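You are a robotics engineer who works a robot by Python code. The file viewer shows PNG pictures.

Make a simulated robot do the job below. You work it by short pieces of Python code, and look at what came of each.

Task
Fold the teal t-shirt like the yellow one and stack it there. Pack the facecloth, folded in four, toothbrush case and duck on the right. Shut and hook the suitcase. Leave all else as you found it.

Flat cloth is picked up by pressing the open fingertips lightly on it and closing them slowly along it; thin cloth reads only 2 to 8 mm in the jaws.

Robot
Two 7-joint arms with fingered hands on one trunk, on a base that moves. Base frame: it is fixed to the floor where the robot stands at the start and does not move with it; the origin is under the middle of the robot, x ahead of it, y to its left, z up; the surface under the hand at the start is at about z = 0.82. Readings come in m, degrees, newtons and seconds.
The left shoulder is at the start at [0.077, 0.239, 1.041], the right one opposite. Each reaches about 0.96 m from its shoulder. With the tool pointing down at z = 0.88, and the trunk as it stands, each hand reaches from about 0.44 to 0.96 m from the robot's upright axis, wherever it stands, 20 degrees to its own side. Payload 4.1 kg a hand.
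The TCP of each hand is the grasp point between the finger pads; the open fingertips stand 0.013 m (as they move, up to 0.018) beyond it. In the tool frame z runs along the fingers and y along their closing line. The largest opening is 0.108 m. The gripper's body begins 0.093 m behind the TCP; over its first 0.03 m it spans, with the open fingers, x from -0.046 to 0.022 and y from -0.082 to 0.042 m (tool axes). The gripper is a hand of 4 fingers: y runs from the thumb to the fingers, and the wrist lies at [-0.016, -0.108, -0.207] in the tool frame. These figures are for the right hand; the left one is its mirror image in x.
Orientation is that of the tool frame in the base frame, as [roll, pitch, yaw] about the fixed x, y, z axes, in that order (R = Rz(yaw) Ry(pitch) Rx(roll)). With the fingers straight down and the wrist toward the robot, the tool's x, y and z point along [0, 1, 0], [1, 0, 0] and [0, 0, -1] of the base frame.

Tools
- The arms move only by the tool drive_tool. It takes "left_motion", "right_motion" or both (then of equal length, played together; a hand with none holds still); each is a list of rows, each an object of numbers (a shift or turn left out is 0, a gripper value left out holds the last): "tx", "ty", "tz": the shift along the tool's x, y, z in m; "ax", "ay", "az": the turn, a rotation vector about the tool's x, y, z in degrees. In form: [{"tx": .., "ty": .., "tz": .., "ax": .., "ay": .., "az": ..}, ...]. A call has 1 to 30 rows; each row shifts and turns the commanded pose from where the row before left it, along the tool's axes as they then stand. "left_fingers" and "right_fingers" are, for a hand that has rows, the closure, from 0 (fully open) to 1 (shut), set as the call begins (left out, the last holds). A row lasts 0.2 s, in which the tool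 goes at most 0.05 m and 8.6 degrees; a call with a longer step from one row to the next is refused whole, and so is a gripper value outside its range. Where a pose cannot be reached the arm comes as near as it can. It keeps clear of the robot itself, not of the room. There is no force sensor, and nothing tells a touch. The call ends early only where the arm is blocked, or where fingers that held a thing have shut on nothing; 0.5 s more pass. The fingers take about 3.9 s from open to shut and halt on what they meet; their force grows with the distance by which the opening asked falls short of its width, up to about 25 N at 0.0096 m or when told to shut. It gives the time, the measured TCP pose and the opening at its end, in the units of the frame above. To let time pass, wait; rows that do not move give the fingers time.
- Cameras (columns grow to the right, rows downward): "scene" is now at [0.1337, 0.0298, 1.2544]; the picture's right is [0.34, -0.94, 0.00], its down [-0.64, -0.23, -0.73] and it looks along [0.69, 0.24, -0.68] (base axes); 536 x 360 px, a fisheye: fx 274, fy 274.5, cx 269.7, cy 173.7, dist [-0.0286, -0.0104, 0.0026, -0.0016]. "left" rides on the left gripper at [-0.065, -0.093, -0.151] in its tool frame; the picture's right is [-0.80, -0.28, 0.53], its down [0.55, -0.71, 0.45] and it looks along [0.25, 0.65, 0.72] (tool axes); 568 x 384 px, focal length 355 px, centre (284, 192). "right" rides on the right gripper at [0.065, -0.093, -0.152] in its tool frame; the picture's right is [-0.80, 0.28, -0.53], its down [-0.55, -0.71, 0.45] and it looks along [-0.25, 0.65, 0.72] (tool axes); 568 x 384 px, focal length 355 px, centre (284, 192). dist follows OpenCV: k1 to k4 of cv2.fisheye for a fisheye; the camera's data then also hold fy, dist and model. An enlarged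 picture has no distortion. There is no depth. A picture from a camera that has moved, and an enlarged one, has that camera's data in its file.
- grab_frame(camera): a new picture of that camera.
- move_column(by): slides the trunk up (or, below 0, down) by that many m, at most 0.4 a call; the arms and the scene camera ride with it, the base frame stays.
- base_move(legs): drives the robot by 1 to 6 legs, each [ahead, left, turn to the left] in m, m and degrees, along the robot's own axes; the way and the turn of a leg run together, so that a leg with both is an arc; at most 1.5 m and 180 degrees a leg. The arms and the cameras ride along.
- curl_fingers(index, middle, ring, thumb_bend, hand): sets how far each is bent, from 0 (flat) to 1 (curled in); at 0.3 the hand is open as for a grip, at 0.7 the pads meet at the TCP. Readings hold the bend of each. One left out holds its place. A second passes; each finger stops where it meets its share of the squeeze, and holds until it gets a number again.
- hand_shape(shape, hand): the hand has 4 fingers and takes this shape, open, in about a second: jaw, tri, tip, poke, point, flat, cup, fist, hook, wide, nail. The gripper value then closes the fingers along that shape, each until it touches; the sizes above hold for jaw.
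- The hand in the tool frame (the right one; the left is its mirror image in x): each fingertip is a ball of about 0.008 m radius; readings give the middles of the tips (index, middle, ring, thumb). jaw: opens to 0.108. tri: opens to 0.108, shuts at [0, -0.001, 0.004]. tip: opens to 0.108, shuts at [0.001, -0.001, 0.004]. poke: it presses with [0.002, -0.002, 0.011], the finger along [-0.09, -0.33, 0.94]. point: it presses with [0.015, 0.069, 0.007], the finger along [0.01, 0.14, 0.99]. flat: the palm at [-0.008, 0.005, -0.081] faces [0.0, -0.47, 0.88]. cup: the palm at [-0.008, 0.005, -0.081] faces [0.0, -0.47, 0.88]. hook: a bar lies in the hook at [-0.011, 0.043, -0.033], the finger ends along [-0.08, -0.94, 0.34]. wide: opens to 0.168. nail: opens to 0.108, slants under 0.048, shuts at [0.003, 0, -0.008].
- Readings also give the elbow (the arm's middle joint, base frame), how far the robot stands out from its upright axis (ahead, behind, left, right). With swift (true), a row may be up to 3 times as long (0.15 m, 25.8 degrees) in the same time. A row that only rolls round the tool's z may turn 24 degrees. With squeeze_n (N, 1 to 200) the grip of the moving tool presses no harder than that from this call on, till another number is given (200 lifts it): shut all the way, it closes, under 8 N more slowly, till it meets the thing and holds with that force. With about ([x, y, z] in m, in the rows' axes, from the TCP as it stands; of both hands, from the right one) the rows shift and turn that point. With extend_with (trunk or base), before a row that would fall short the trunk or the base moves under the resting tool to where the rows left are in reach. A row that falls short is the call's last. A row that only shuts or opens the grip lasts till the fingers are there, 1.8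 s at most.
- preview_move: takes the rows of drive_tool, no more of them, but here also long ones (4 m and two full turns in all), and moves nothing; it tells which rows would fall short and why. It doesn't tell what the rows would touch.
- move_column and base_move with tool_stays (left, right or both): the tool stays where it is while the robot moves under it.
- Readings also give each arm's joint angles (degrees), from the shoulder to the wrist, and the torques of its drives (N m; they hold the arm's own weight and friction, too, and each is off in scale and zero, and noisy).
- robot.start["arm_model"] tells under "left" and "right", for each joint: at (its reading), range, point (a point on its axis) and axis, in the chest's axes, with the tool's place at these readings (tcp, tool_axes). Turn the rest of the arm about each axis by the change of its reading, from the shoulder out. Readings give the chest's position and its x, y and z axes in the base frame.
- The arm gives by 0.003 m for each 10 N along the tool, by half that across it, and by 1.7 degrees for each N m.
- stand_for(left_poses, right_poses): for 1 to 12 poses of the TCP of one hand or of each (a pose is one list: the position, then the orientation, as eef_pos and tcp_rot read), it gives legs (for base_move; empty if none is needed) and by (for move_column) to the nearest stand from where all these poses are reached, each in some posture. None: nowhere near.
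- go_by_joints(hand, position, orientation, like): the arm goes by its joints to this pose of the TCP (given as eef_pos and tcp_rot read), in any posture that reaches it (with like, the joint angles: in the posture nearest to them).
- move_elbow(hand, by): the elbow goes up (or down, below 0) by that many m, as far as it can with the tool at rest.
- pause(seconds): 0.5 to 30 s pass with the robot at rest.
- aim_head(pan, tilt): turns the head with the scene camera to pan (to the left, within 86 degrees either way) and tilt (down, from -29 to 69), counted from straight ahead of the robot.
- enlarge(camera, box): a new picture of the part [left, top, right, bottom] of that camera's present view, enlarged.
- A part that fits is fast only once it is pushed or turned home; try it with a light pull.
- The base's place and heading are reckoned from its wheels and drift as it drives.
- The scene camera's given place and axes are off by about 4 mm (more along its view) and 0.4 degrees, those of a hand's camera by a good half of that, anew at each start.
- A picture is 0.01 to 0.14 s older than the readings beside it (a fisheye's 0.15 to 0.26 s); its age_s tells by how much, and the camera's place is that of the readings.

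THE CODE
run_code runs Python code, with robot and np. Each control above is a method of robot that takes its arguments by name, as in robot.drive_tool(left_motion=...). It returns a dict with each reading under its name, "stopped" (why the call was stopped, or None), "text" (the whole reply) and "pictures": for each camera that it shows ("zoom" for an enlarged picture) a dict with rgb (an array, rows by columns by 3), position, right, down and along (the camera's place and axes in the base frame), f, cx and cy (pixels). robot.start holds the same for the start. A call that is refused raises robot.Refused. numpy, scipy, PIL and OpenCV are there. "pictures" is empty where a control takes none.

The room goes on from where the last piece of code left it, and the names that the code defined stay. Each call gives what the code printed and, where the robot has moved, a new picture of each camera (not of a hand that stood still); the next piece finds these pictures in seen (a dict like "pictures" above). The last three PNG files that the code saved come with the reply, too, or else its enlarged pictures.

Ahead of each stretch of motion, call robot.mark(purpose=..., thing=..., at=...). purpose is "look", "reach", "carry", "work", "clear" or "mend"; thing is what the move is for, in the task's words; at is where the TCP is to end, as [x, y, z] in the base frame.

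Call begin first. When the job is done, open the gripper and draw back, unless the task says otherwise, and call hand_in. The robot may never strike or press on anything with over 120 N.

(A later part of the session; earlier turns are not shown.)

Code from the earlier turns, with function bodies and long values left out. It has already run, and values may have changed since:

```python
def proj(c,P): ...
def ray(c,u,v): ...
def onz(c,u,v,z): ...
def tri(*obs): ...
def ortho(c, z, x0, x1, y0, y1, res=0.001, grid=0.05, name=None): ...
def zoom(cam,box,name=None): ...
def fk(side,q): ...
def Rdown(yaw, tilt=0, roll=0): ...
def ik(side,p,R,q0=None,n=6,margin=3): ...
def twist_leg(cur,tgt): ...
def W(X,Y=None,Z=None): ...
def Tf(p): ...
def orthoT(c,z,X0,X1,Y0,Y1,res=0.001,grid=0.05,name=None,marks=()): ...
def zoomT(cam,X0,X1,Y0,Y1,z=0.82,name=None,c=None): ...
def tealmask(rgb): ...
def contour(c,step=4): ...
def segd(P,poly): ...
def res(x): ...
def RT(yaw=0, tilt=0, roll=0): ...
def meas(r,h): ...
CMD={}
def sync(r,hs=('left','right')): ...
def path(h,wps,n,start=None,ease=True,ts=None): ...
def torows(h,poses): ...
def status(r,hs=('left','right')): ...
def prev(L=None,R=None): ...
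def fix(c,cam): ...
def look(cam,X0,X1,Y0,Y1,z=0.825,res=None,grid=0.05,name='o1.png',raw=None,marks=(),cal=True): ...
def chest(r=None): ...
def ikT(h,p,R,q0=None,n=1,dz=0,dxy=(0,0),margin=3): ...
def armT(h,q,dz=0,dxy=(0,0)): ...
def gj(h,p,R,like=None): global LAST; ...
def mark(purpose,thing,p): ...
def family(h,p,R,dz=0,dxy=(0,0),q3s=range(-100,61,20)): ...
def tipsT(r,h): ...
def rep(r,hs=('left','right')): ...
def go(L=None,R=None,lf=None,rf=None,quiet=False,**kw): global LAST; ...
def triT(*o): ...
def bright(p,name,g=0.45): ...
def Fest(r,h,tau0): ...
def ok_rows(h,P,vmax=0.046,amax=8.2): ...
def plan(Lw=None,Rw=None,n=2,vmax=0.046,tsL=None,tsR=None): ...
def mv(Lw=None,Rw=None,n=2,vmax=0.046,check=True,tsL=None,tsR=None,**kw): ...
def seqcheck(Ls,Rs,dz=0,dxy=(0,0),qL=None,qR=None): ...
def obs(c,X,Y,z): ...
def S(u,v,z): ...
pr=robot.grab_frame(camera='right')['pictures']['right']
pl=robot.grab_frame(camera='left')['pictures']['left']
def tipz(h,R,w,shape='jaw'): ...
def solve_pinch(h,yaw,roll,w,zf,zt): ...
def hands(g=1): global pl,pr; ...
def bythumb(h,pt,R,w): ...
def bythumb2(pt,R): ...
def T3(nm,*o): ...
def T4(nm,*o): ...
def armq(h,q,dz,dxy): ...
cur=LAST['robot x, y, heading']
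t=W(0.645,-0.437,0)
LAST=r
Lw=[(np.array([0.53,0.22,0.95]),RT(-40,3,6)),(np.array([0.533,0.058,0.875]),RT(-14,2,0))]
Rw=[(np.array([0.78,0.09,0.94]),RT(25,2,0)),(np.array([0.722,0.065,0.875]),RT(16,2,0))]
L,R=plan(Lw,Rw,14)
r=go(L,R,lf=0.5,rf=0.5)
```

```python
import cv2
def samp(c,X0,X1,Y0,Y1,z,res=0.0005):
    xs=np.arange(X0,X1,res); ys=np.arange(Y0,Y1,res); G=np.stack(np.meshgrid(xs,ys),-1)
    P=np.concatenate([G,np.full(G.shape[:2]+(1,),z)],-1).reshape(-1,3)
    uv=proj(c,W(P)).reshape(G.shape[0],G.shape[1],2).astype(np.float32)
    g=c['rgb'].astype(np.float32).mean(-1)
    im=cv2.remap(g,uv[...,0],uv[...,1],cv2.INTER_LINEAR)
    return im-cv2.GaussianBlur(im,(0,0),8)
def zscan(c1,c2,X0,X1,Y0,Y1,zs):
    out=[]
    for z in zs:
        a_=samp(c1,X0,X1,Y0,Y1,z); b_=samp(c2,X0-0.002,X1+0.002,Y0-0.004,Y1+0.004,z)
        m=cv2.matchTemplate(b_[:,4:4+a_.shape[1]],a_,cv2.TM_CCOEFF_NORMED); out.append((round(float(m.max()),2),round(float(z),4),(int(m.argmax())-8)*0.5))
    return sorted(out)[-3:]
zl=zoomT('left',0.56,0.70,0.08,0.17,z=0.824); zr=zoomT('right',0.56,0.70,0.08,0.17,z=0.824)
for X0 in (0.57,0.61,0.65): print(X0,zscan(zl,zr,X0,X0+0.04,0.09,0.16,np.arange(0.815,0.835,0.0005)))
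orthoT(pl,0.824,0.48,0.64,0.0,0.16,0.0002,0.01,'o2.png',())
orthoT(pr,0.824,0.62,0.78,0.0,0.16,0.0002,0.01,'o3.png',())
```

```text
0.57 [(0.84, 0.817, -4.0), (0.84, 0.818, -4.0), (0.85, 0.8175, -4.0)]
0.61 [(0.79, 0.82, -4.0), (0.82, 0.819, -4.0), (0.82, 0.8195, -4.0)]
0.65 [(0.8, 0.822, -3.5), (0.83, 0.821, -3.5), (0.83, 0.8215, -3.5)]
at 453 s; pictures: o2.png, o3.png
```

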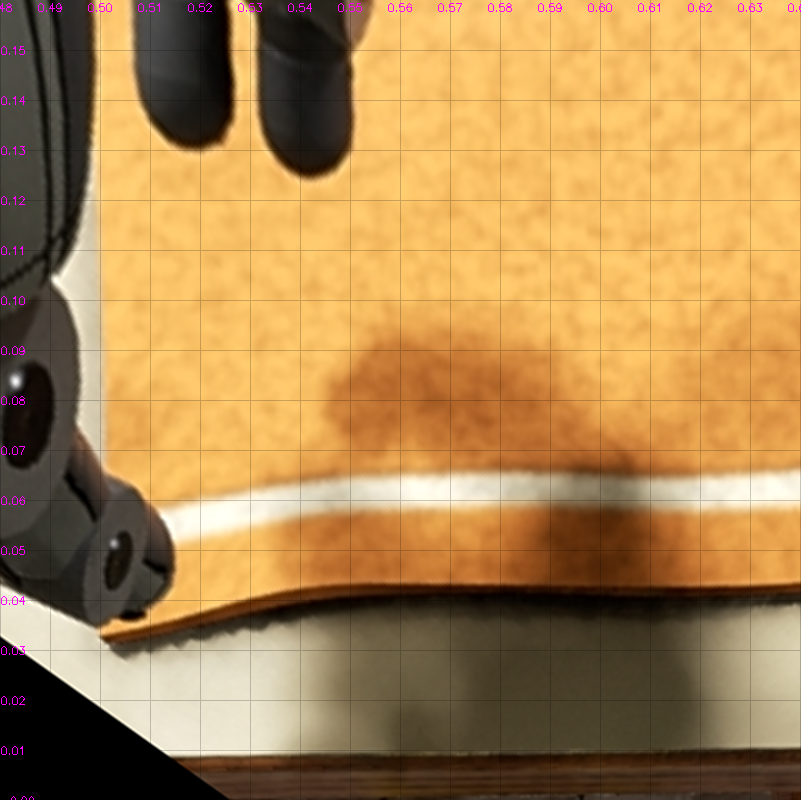

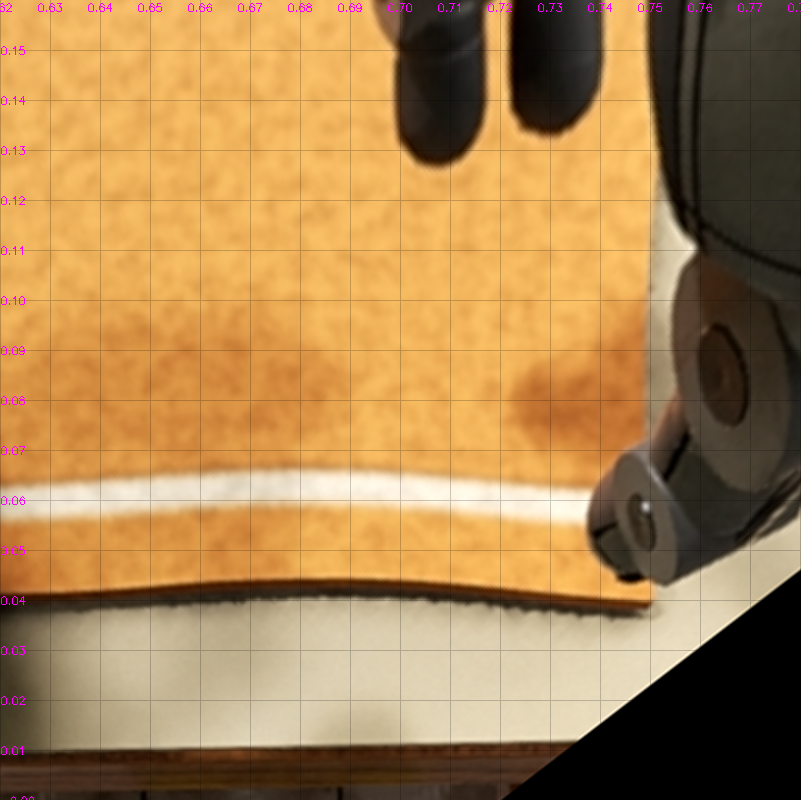

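```python
tl,zl_=solve_pinch('left',-10,0,0.054,0.8228,0.8218); tr,zr_=solve_pinch('right',12,0,0.054,0.8228,0.8218)
print(tl,zl_,tr,zr_)
pL=np.array([0.531,0.060,zl_]); pR=np.array([0.721,0.064,zr_])
mark('reach','facecloth',pR)
r=mv([(pL+[0,0,0.008],RT(-10,tl,0)),(pL,RT(-10,tl,0))],[(pR+[0,0,0.008],RT(12,tr,0)),(pR,RT(12,tr,0))],n=5)
rep(r); print(tipsT(r,'left').round(4),tipsT(r,'right').round(4))
hands()
```

```text
1.800000000000452 0.833913601628371 1.800000000000452 0.833913601628371
t 454.8 stopped None chest 1.17
  left T [0.5306 0.0586 0.8349] err [-0.4 -1.4  1. ] rot [-0.2 -0.1  0.2] w 0.054 elbow [ 0.17 -0.06  1.14] q [70.6, 56.2, -104.1, 138.5, 15.3, -75.0, 106.8]
  right T [0.7194 0.0633 0.8343] err [-1.6 -0.7  0.4] rot [-0.3 -0.1 -0.1] w 0.0537 elbow [ 1.07 -0.01  1.17] q [79.9, 49.1, -111.8, 136.1, 17.2, -74.0, 114.9]
left z 0.8349 err [-0.4 -1.4  1. ] tips [-0.0089, 0.0349, 0.0035] [0.0031, -0.0362, 0.0034] tipz [0.8326 0.8302] w 0.054 tq [11.03, 7.17, 4.48, 2.2, -0.85, -0.1, -0.01]
right z 0.8343 err [-1.6 -0.7  0.4] tips [0.0093, 0.0346, 0.0054] [-0.0036, -0.0348, 0.0039] tipz [0.8302 0.8291] w 0.0537 tq [16.14, 6.42, 8.64, 2.51, -1.32, -0.11, 0.02]
[[0.5456 0.0914 0.8326]
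 [0.5274 0.0946 0.8318]
 [0.5019 0.0542 0.8955]
 [0.5212 0.0236 0.8302]] [[0.703  0.0954 0.8302]
 [0.721  0.0982 0.831 ]
 [0.7477 0.0586 0.8937]
 [0.7302 0.0302 0.8291]]
at 455 s; pictures: scene, right, left, hands.png
```

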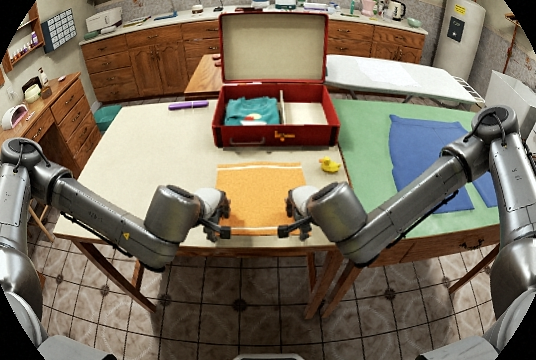

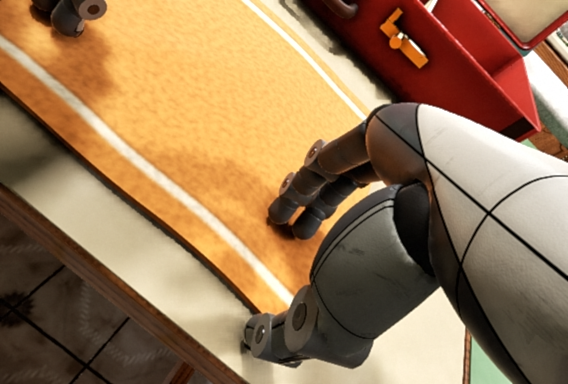

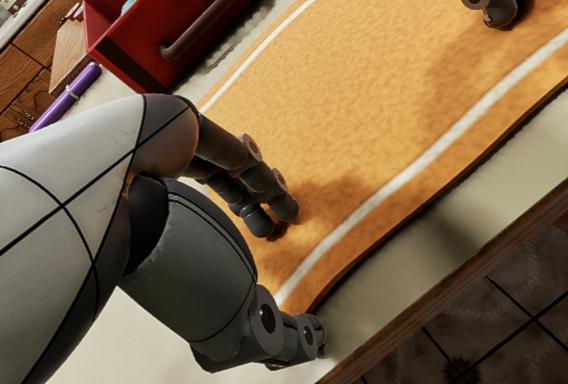

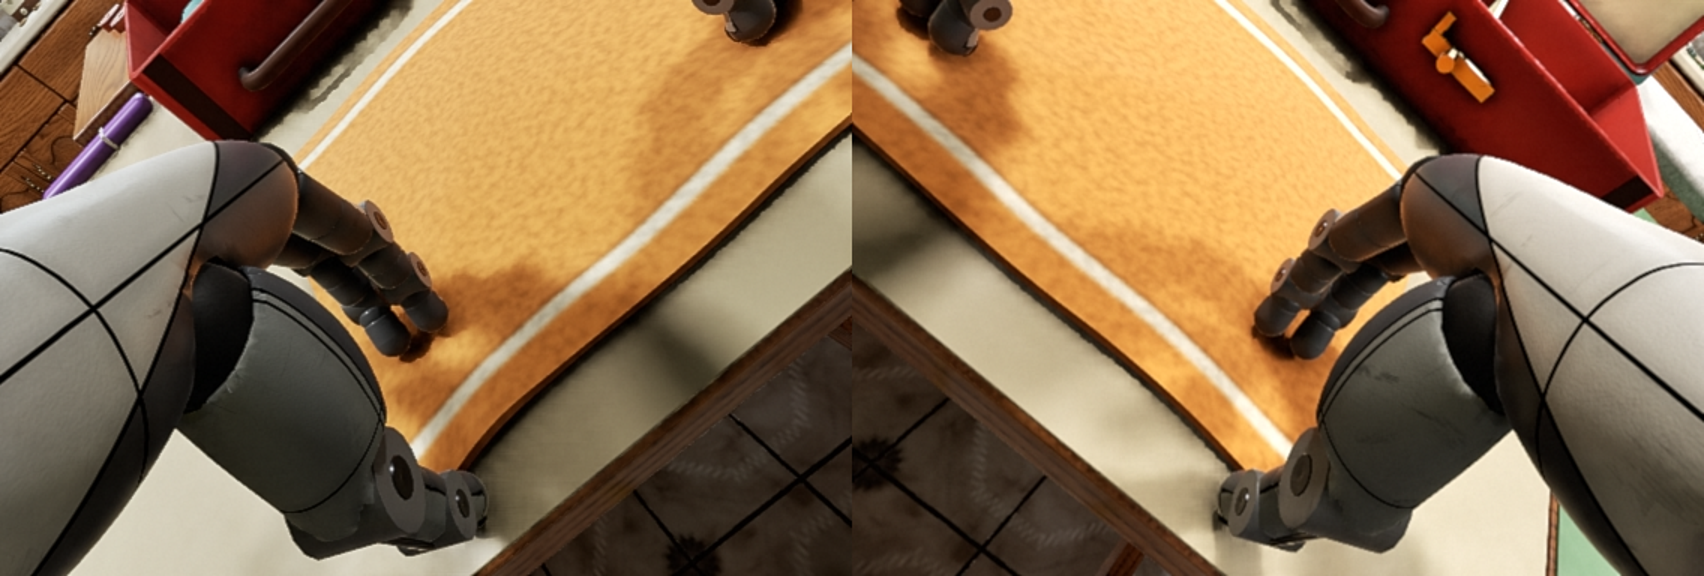

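```python
L=[];R=[];n=9
for i in range(1,n+1):
    s=i/n; dz=-0.0005+0.0015*max(0,(s-0.55)/0.45)
    L.append((pL+[0.0017*s,0.010*s,dz+0.0002],RT(-10,tl,0))); R.append((pR+[-0.002*s,0.010*s,dz],RT(12,tr,0)))
L+=[L[-1]]*2; R+=[R[-1]]*2
mark('work','facecloth',R[-1][0])
r=go(L,R,lf=1.0,rf=1.0,squeeze_n=9)
rep(r); print(tipsT(r,'left').round(4),tipsT(r,'right').round(4))
hands()
zoomT('scene',0.46,0.80,-0.02,0.30,z=0.823,name='z1.png');
```

```text
t 457.5 stopped None chest 1.17
  left T [0.5324 0.0692 0.8372] err [-0.3 -0.8  2.1] rot [-0.2 -0.1  0.2] w 0.0 elbow [ 0.17 -0.05  1.15] q [71.9, 56.0, -104.2, 137.2, 16.6, -73.6, 106.7]
  right T [0.7166 0.0728 0.8353] err [-2.4 -1.2  0.4] rot [-0.3 -0.1 -0.1] w 0.0 elbow [ 1.07 -0.01  1.17] q [80.2, 48.9, -111.1, 134.7, 18.4, -72.8, 114.1]
left z 0.8372 err [-0.3 -0.8  2.1] tips [-0.01, 0.0056, 0.0049] [-0.0005, -0.013, 0.004] tipz [0.8325 0.8327] w 0.0 tq [10.52, 6.65, 3.56, 2.25, -0.46, -0.21, -0.09]
right z 0.8353 err [-2.4 -1.2  0.4] tips [0.0097, 0.0048, 0.0045] [0.0007, -0.0134, 0.0045] tipz [0.831  0.8303] w 0.0 tq [15.36, 5.5, 7.57, 2.64, -0.81, -0.17, 0.02]
[[0.5433 0.0731 0.8325]
 [0.5241 0.0768 0.8312]
 [0.5037 0.0648 0.8978]
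 [0.5306 0.0564 0.8327]] [[0.7061 0.0757 0.831 ]
 [0.7241 0.0806 0.83  ]
 [0.7444 0.0683 0.897 ]
 [0.7187 0.0598 0.8303]]
at 457 s; pictures: scene, right, left, hands.png, z1.png
```

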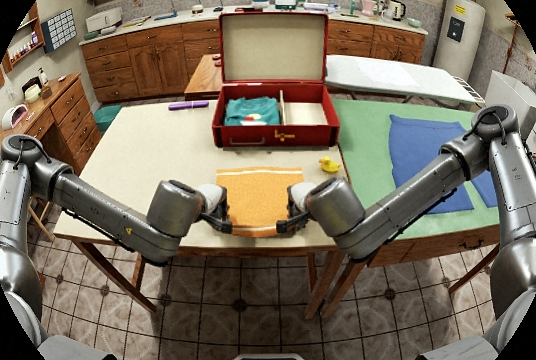

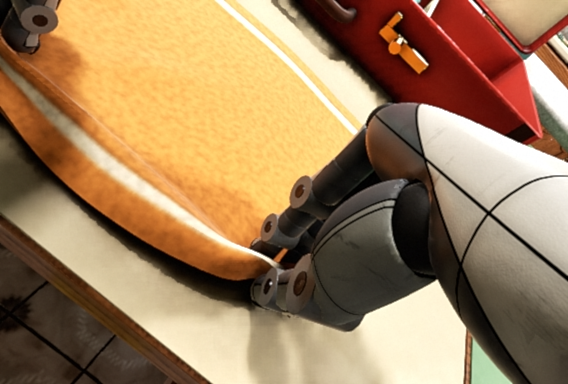

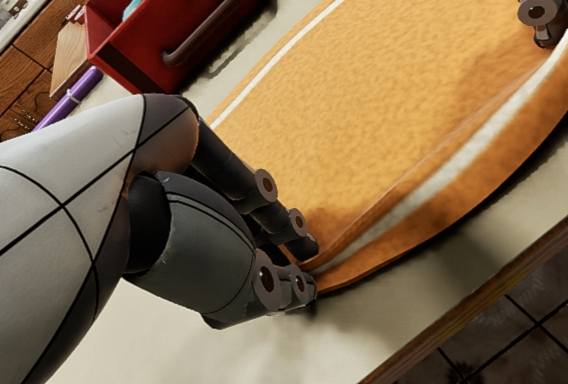

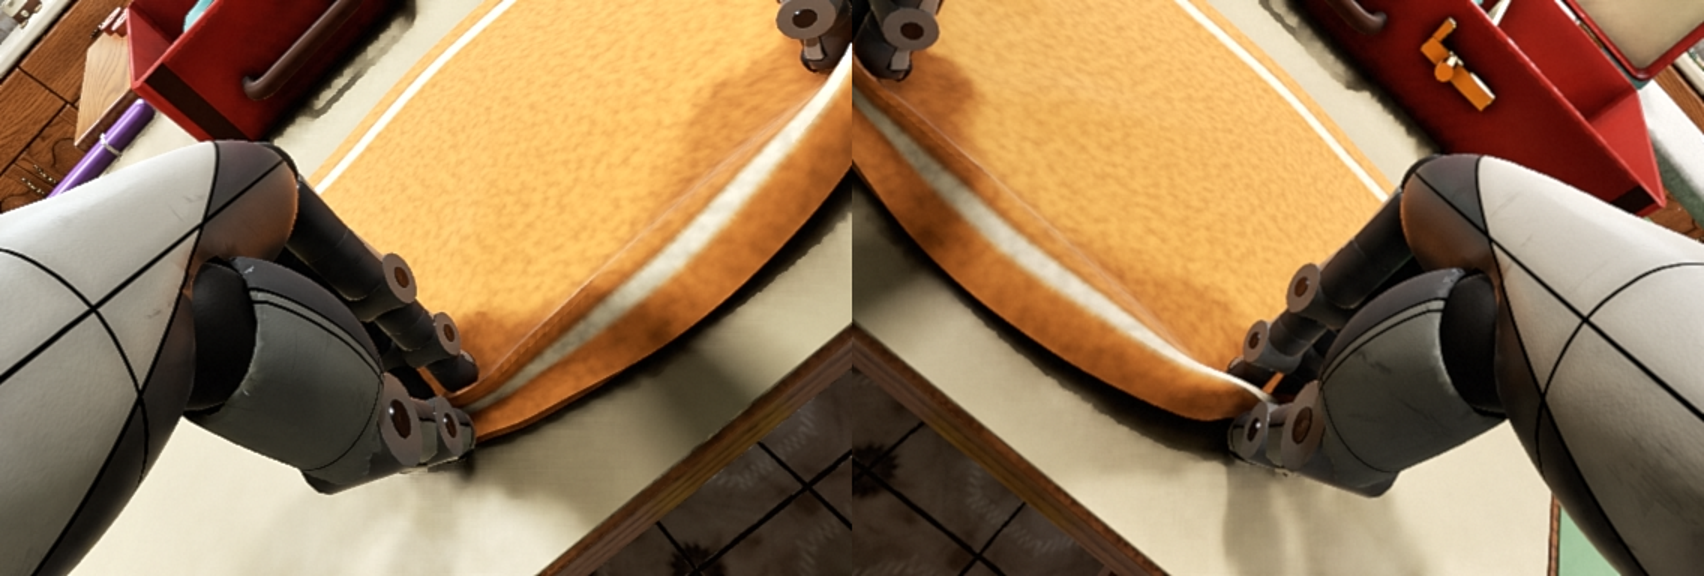

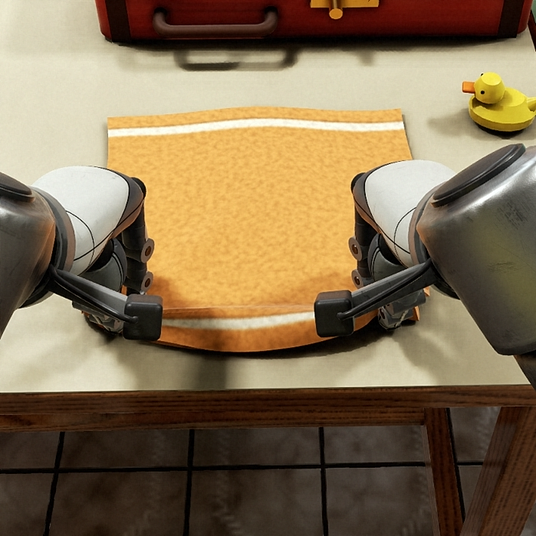

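```python
eL=np.array([0.532,0.088,0.878]); eR=np.array([0.718,0.093,0.878])
mark('work','facecloth',eR)
r=mv([(eL,RT(-9,0,0))],[(eR,RT(11,0,0))],n=4)
rep(r)
hands()
ps=look('scene',0.46,0.80,-0.02,0.32,z=0.823,name='o1.png',grid=0.02)
```

```text
t 458.8 stopped None chest 1.172
  left T [0.5319 0.0866 0.8784] err [-0.1 -1.4  0.4] rot [-0.2 -0.2  0.2] w 0.0 elbow [ 0.17 -0.05  1.19] q [77.9, 58.0, -101.3, 137.9, 27.0, -72.1, 104.6]
  right T [0.7156 0.0925 0.8775] err [-2.4 -0.5 -0.5] rot [ 0.   0.1 -0.1] w 0.0 elbow [ 1.07 -0.01  1.22] q [86.7, 50.9, -108.5, 134.9, 28.9, -69.7, 111.5]
left z 0.8784 err [-0.1 -1.4  0.4] tips [-0.0109, 0.0045, 0.0044] [-0.0013, -0.011, 0.0041] tipz [0.8741 0.8743] w 0.0 tq [12.83, 8.1, 5.91, 1.71, -0.96, -0.55, -0.1]
right z 0.8775 err [-2.4 -0.5 -0.5] tips [0.0099, 0.0035, 0.0045] [0.0007, -0.0134, 0.0045] tipz [0.873 0.873] w 0.0 tq [17.6, 6.23, 9.0, 1.82, -1.21, -0.59, -0.01]
at 459 s; pictures: scene, right, left, hands.png, o1.png
```

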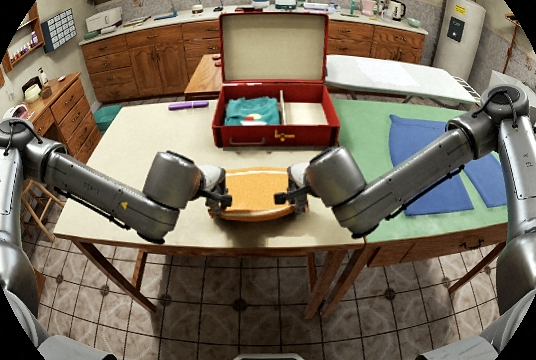

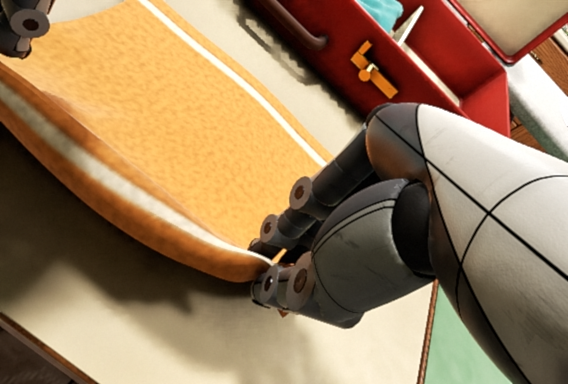

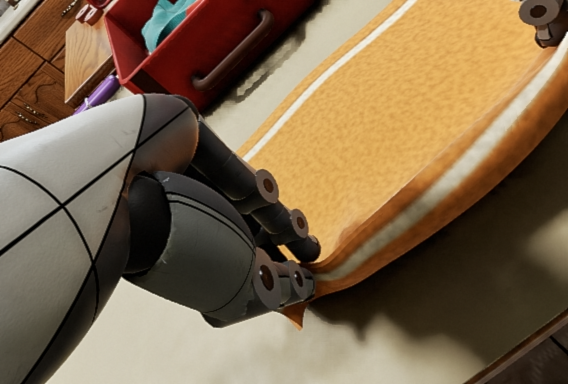

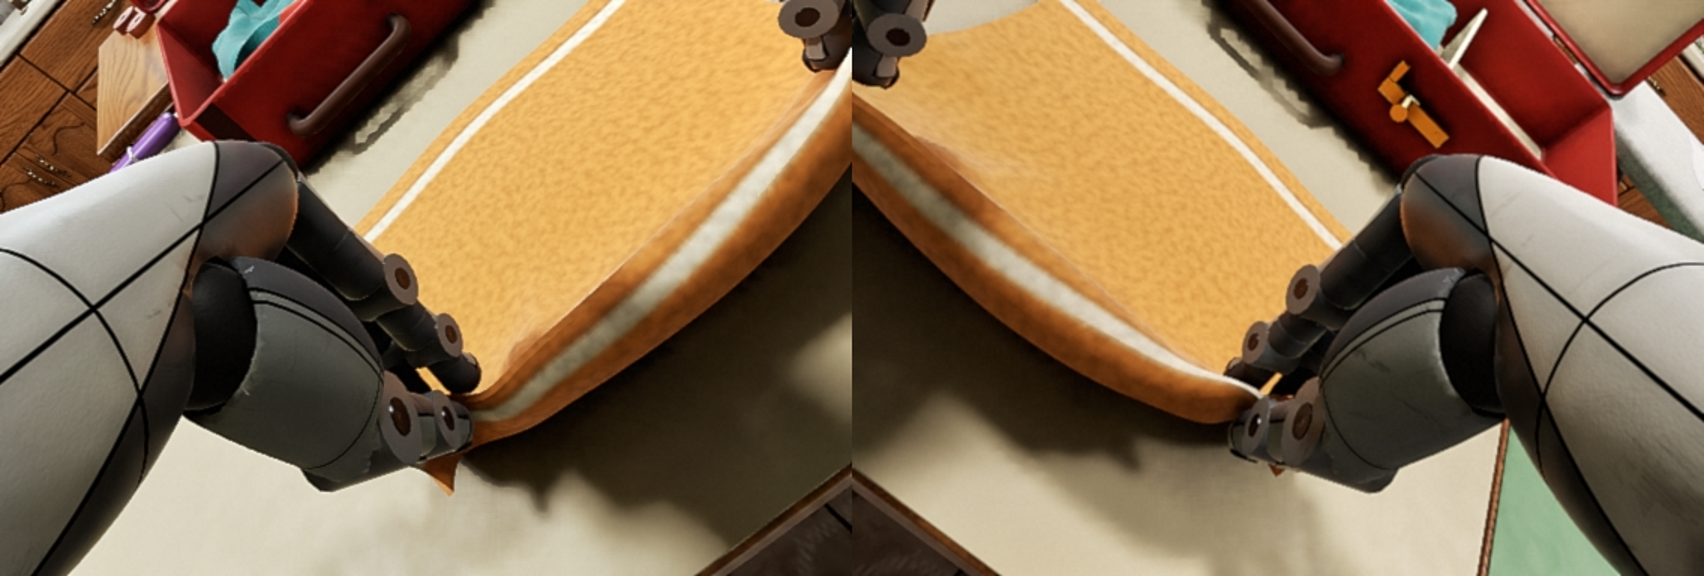

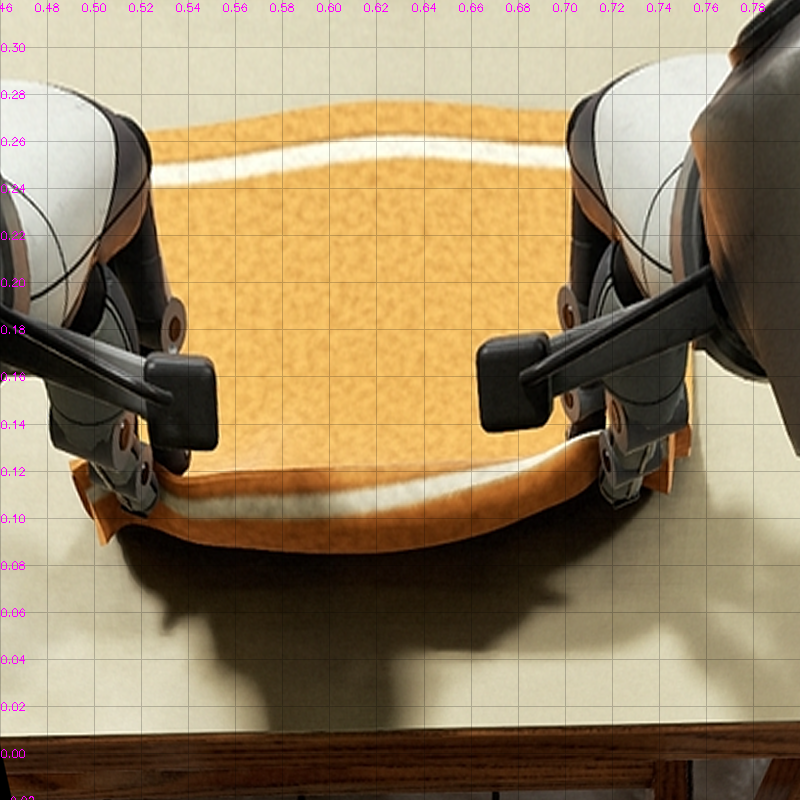

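```python
seq=[(0.125,0.895,-4),(0.17,0.887,-12),(0.198,0.864,-18),(0.206,0.849,-20)]
Lw=[(np.array([0.531-0.03*(y-0.07),y,z]),RT(-8,t,0)) for y,z,t in seq]
Rw=[(np.array([0.719-0.03*(y-0.07),y+0.006,z]),RT(11,t,0)) for y,z,t in seq]
mark('work','facecloth',Rw[-1][0])
r=mv(Lw,Rw,n=11)
rep(r)
hands()
zoomT('scene',0.46,0.80,0.05,0.36,z=0.823,name='z1.png');
```

```text
t 461.5 stopped None chest 1.169
  left T [0.5277 0.2052 0.8501] err [ 0.8 -0.8  1.1] rot [-0.  -0.3  0. ] w 0.0 elbow [ 0.24 -0.01  1.22] q [86.8, 48.1, -99.6, 105.2, 70.6, -57.1, 74.6]
  right T [0.7126 0.2114 0.8496] err [-2.3 -0.6  0.6] rot [ 0.1  0.1 -0. ] w 0.0 elbow [0.99 0.02 1.24] q [93.7, 40.9, -107.1, 101.5, 74.7, -51.6, 76.5]
left z 0.8501 err [ 0.8 -0.8  1.1] tips [-0.0092, 0.004, 0.0043] [-0.0001, -0.0115, 0.0048] tipz [0.8447 0.8495] w 0.0 tq [15.76, 9.88, 6.07, -1.53, -0.94, -0.51, -0.15]
right z 0.8496 err [-2.3 -0.6  0.6] tips [0.0115, 0.0031, 0.0057] [0.0003, -0.0135, 0.0048] tipz [0.8432 0.8497] w 0.0 tq [22.67, 8.63, 8.78, -2.36, -0.99, -0.55, -0.08]
at 462 s; pictures: scene, right, left, hands.png, z1.png
```

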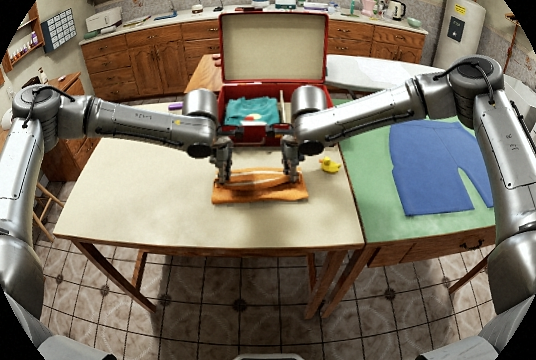

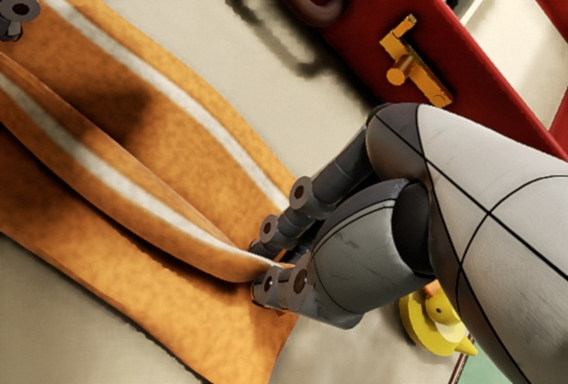

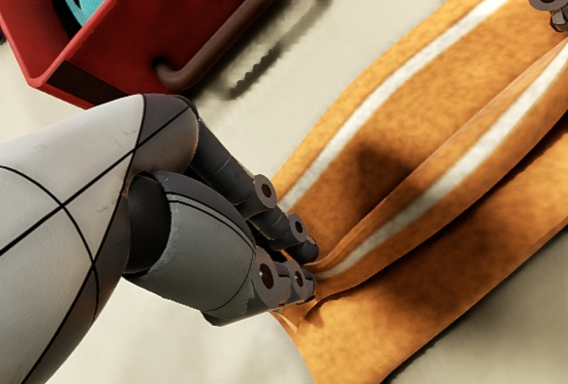

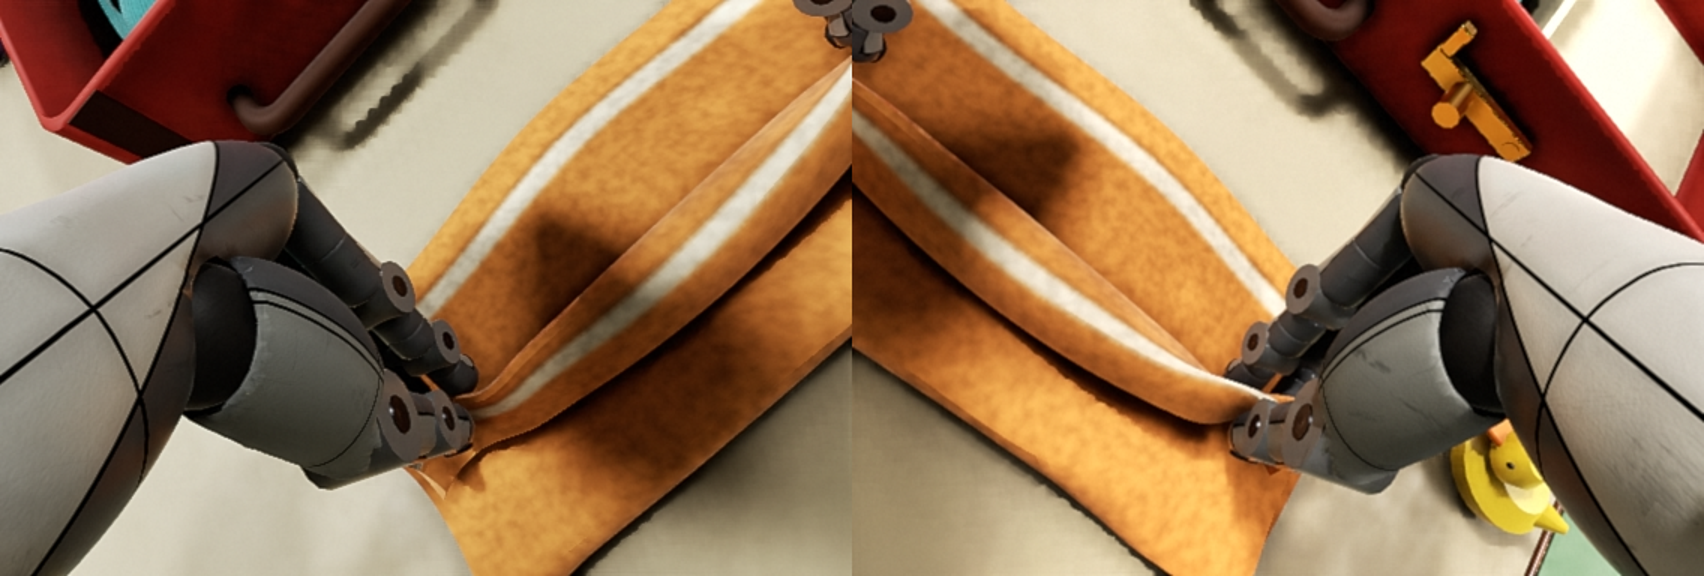

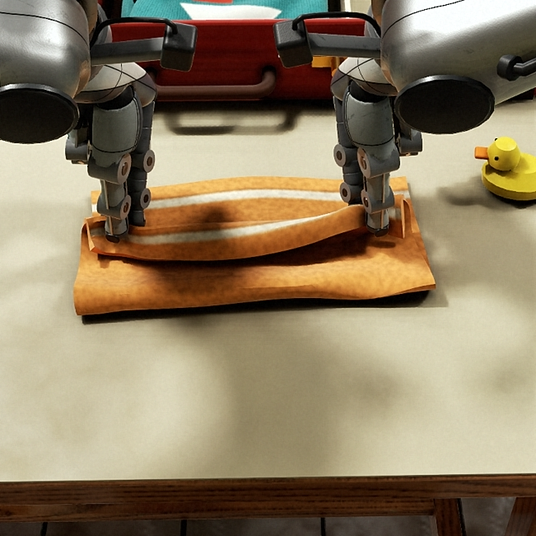

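```python
seq=[(0.224,0.851,-12),(0.250,0.858,-8),(0.262,0.895,-4)]
Lw=[(np.array([0.531-0.03*(y-0.07),y,z]),RT(-8,t,0)) for y,z,t in seq]
Rw=[(np.array([0.719-0.03*(y-0.07),y+0.006,z]),RT(11,t,0)) for y,z,t in seq]
mark('clear','facecloth',Rw[-1][0])
L=[CMD['left']]+path('left',Lw,10,ease=False,ts=[0.5,0.75,1]); R=[CMD['right']]+path('right',Rw,10,ease=False,ts=[0.5,0.75,1])
r=go(L,R,lf=0.66,rf=0.66)
hands()
ps=look('scene',0.46,0.80,0.04,0.38,z=0.826,name='o1.png',grid=0.02,raw='raw1.png')
```

```text
t 465.2 stopped None chest 1.17
  left T [0.5248 0.2605 0.8956] err [-0.4 -1.5  0.6] rot [-0.2 -0.1  0. ] w 0.0367 elbow [ 0.22 -0.02  1.22] q [85.2, 51.2, -97.1, 106.5, 51.9, -55.0, 82.2]
  right T [0.711  0.2668 0.8949] err [-2.3 -1.2 -0.1] rot [-0.1  0.2 -0.2] w 0.0362 elbow [1.02 0.01 1.25] q [92.8, 44.4, -105.7, 102.9, 54.3, -49.5, 86.8]
at 465 s; pictures: scene, right, left, hands.png, raw1.png, o1.png
```

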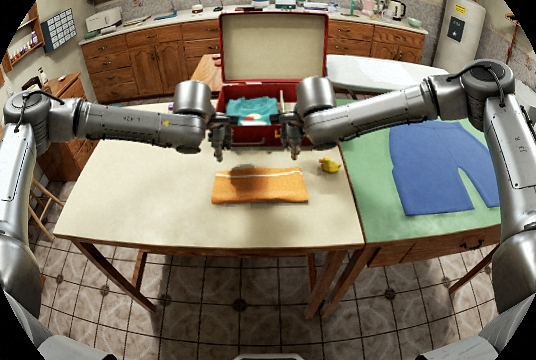

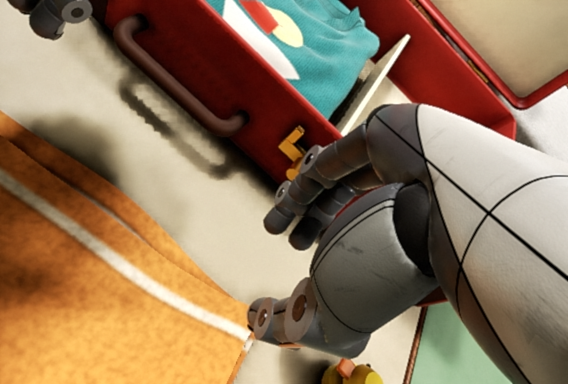

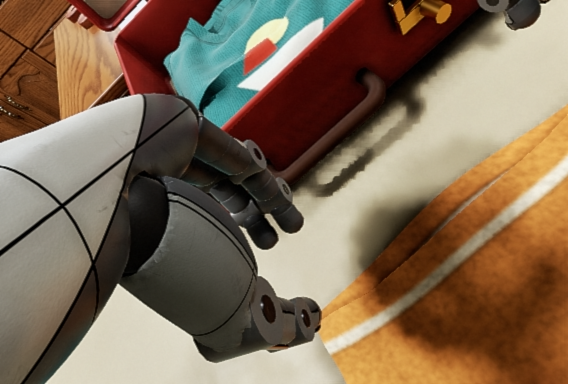

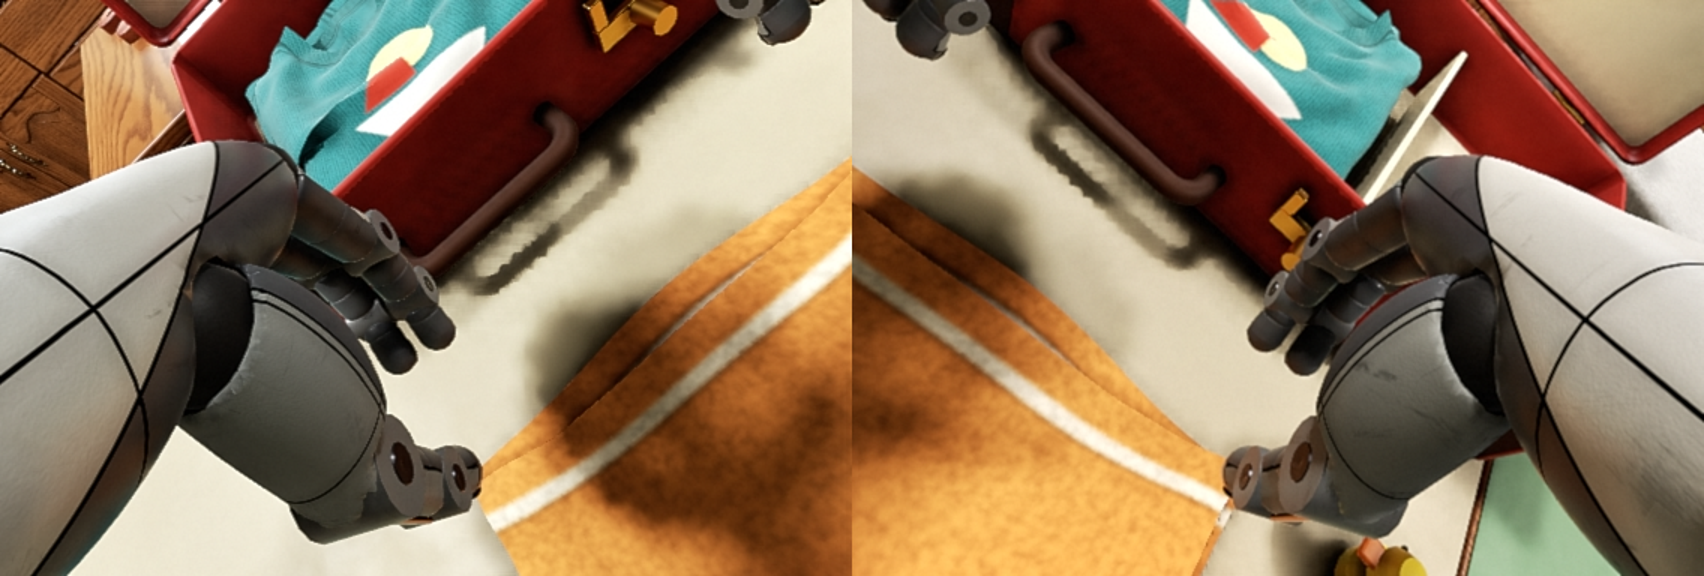

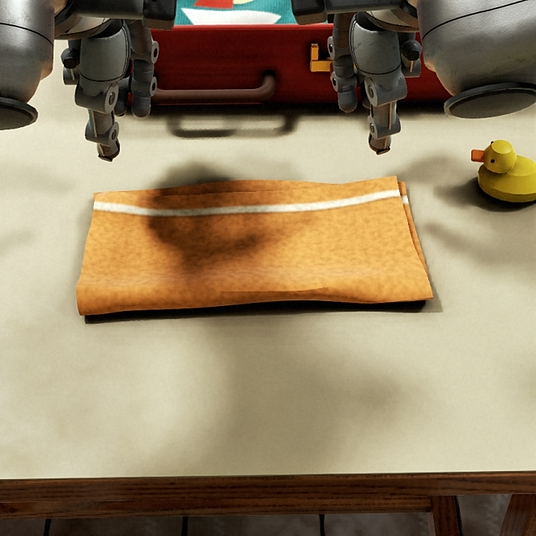

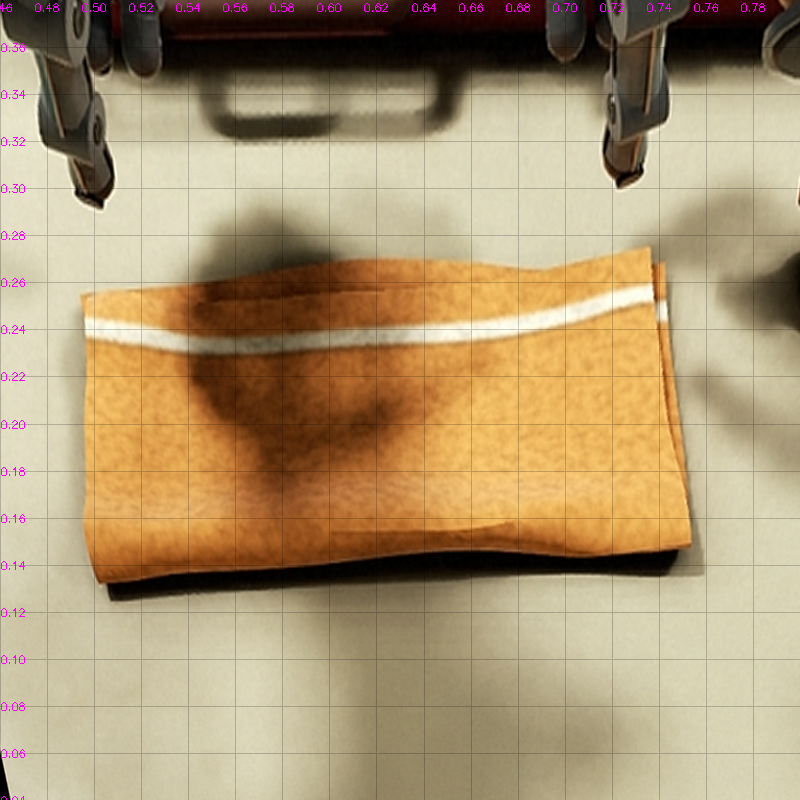

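```python
tl,zl_=solve_pinch('left',-87,4,0.054,0.8265,0.8213); print(tl,zl_)
pL=np.array([0.519,0.194,zl_]); RLs=RT(-87,tl,4)
mark('reach','facecloth',pL)
Lw=[(np.array([0.52,0.225,0.895]),RT(-50,2,2)),(pL+[0,0,0.03],RLs),(pL,RLs)]
Rw=[(np.array([0.78,0.22,0.925]),RT(18,0,0)),(np.array([0.86,0.15,0.94]),RT(20,4,0))]
r=mv(Lw,Rw,n=13,lf=0.5,rf=0.45)
rep(r,['left']); print(tipsT(r,'left').round(4))
hands()
zoomT('scene',0.44,0.64,0.1,0.3,z=0.823,name='z1.png');
```

```text
5.700000000000507 0.835655644366114
t 469.2 stopped None chest 1.171
  left T [0.5196 0.1927 0.8371] err [ 0.6 -1.3  1.4] rot [-0.   0.2  0.1] w 0.0537 elbow [ 0.18 -0.04  1.19] q [78.4, 56.5, -91.4, 100.3, 119.4, -31.3, -51.1]
  right T [0.8577 0.1489 0.9399] err [-2.3 -1.1 -0.1] rot [-0.  -0.2 -0. ] w 0.0567 elbow [ 1.19 -0.13  1.27] q [88.4, 77.0, -108.3, 132.4, 31.6, -43.8, 84.8]
left z 0.8371 err [ 0.6 -1.3  1.4] tips [-0.0099, 0.0345, 0.0042] [0.0032, -0.0346, 0.0022] tipz [0.8356 0.8317] w 0.0537 tq [14.35, 7.73, 6.23, -0.46, -0.31, 0.33, -0.05]
[[0.5548 0.1847 0.8356]
 [0.5545 0.2036 0.8371]
 [0.5055 0.2145 0.8983]
 [0.4852 0.1946 0.8317]]
at 469 s; pictures: scene, right, left, hands.png, z1.png
```

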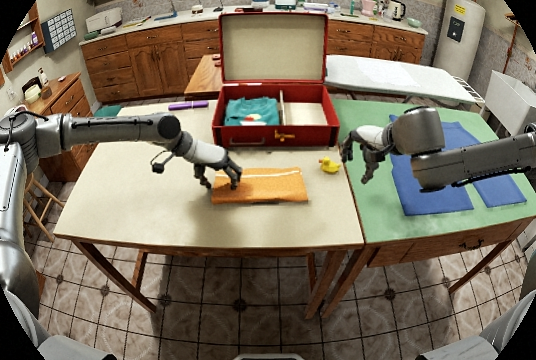

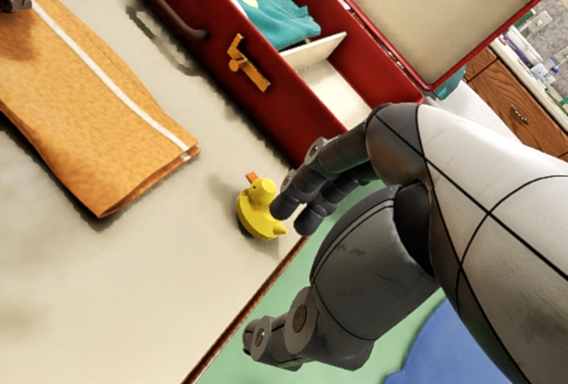

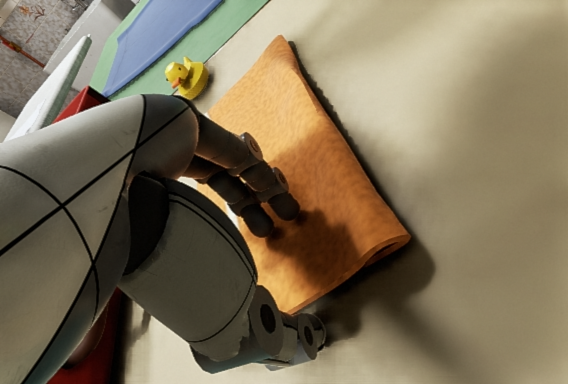

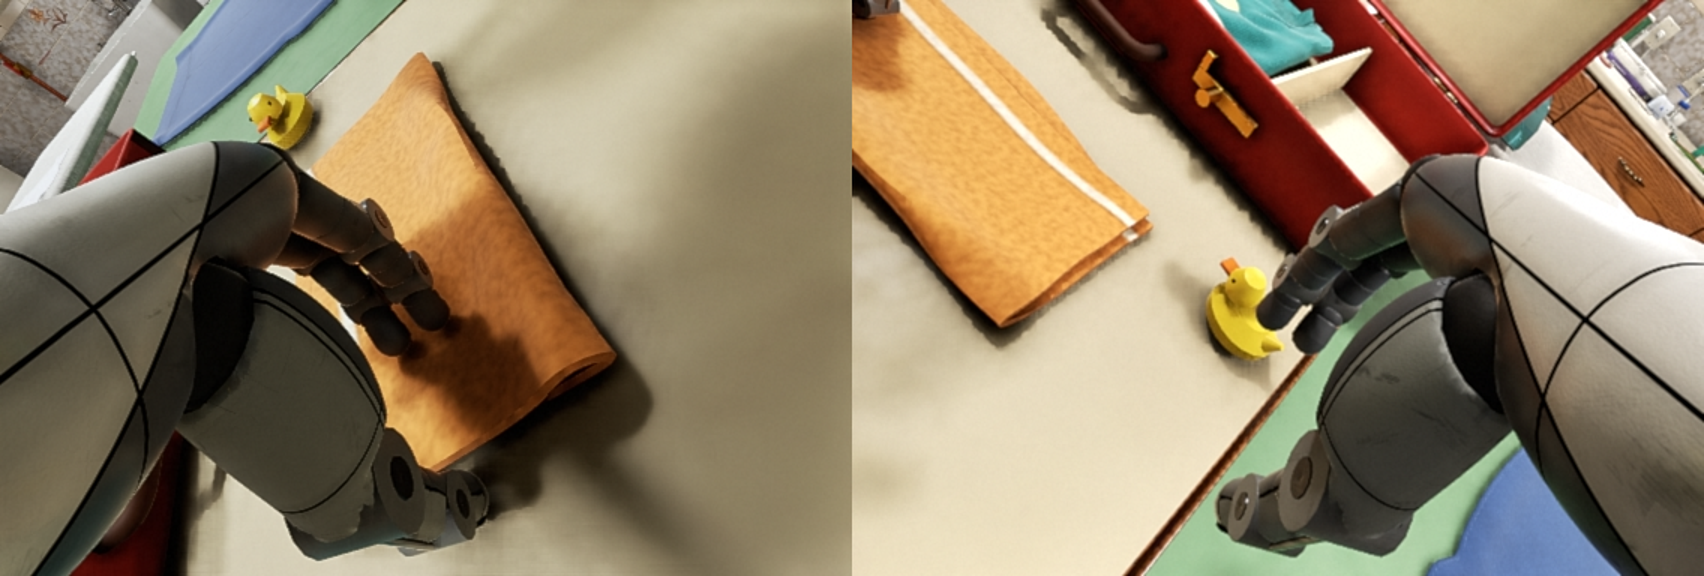

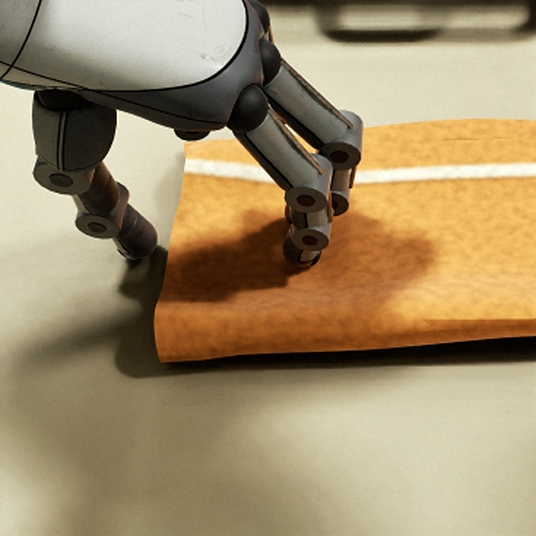

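```python
L=[];n=9
d0=np.array([np.cos(np.radians(3)),np.sin(np.radians(3)),0])
t_,z_=solve_pinch('left',-87,4,0.054,0.8262,0.8198)
L.append((np.array([0.519,0.194,z_]),RT(-87,t_,4)))
for i in range(1,n+1):
    s=i/n; w=0.054-0.046*s
    t_,z_=solve_pinch('left',-87,4,w,0.8262-0.001*s,0.8198+0.003*s*s)
    p=np.array([0.519,0.194,z_])+0.015*s*d0
    L.append((p,RT(-87,t_,4)))
print(t_,z_)
L+=[L[-1]]*1
mark('work','facecloth',L[-1][0])
r=go(L,None,lf=1.0,squeeze_n=9)
rep(r,['left']); print(tipsT(r,'left').round(4))
hands()
zoomT('scene',0.44,0.64,0.1,0.3,z=0.823,name='z1.png');
```

```text
9.900000000000567 0.8357524946209581
t 471.9 stopped None chest 1.171
  left T [0.5343 0.1942 0.8388] err [ 0.3 -0.6  3. ] rot [ 0.   0.3 -0.1] w 0.0 elbow [ 0.18 -0.04  1.17] q [75.2, 56.0, -87.1, 99.3, 121.8, -31.0, -54.6]
left z 0.8388 err [ 0.3 -0.6  3. ] tips [-0.0102, 0.0041, 0.0046] [0.0007, -0.018, 0.0042] tipz [0.8342 0.8316] w 0.0 tq [12.97, 7.43, 5.2, 0.21, -0.26, 0.11, -0.03]
[[0.5397 0.1846 0.8342]
 [0.5391 0.2046 0.8356]
 [0.5158 0.2157 0.8989]
 [0.5173 0.1945 0.8316]]
at 472 s; pictures: scene, left, hands.png, z1.png
```

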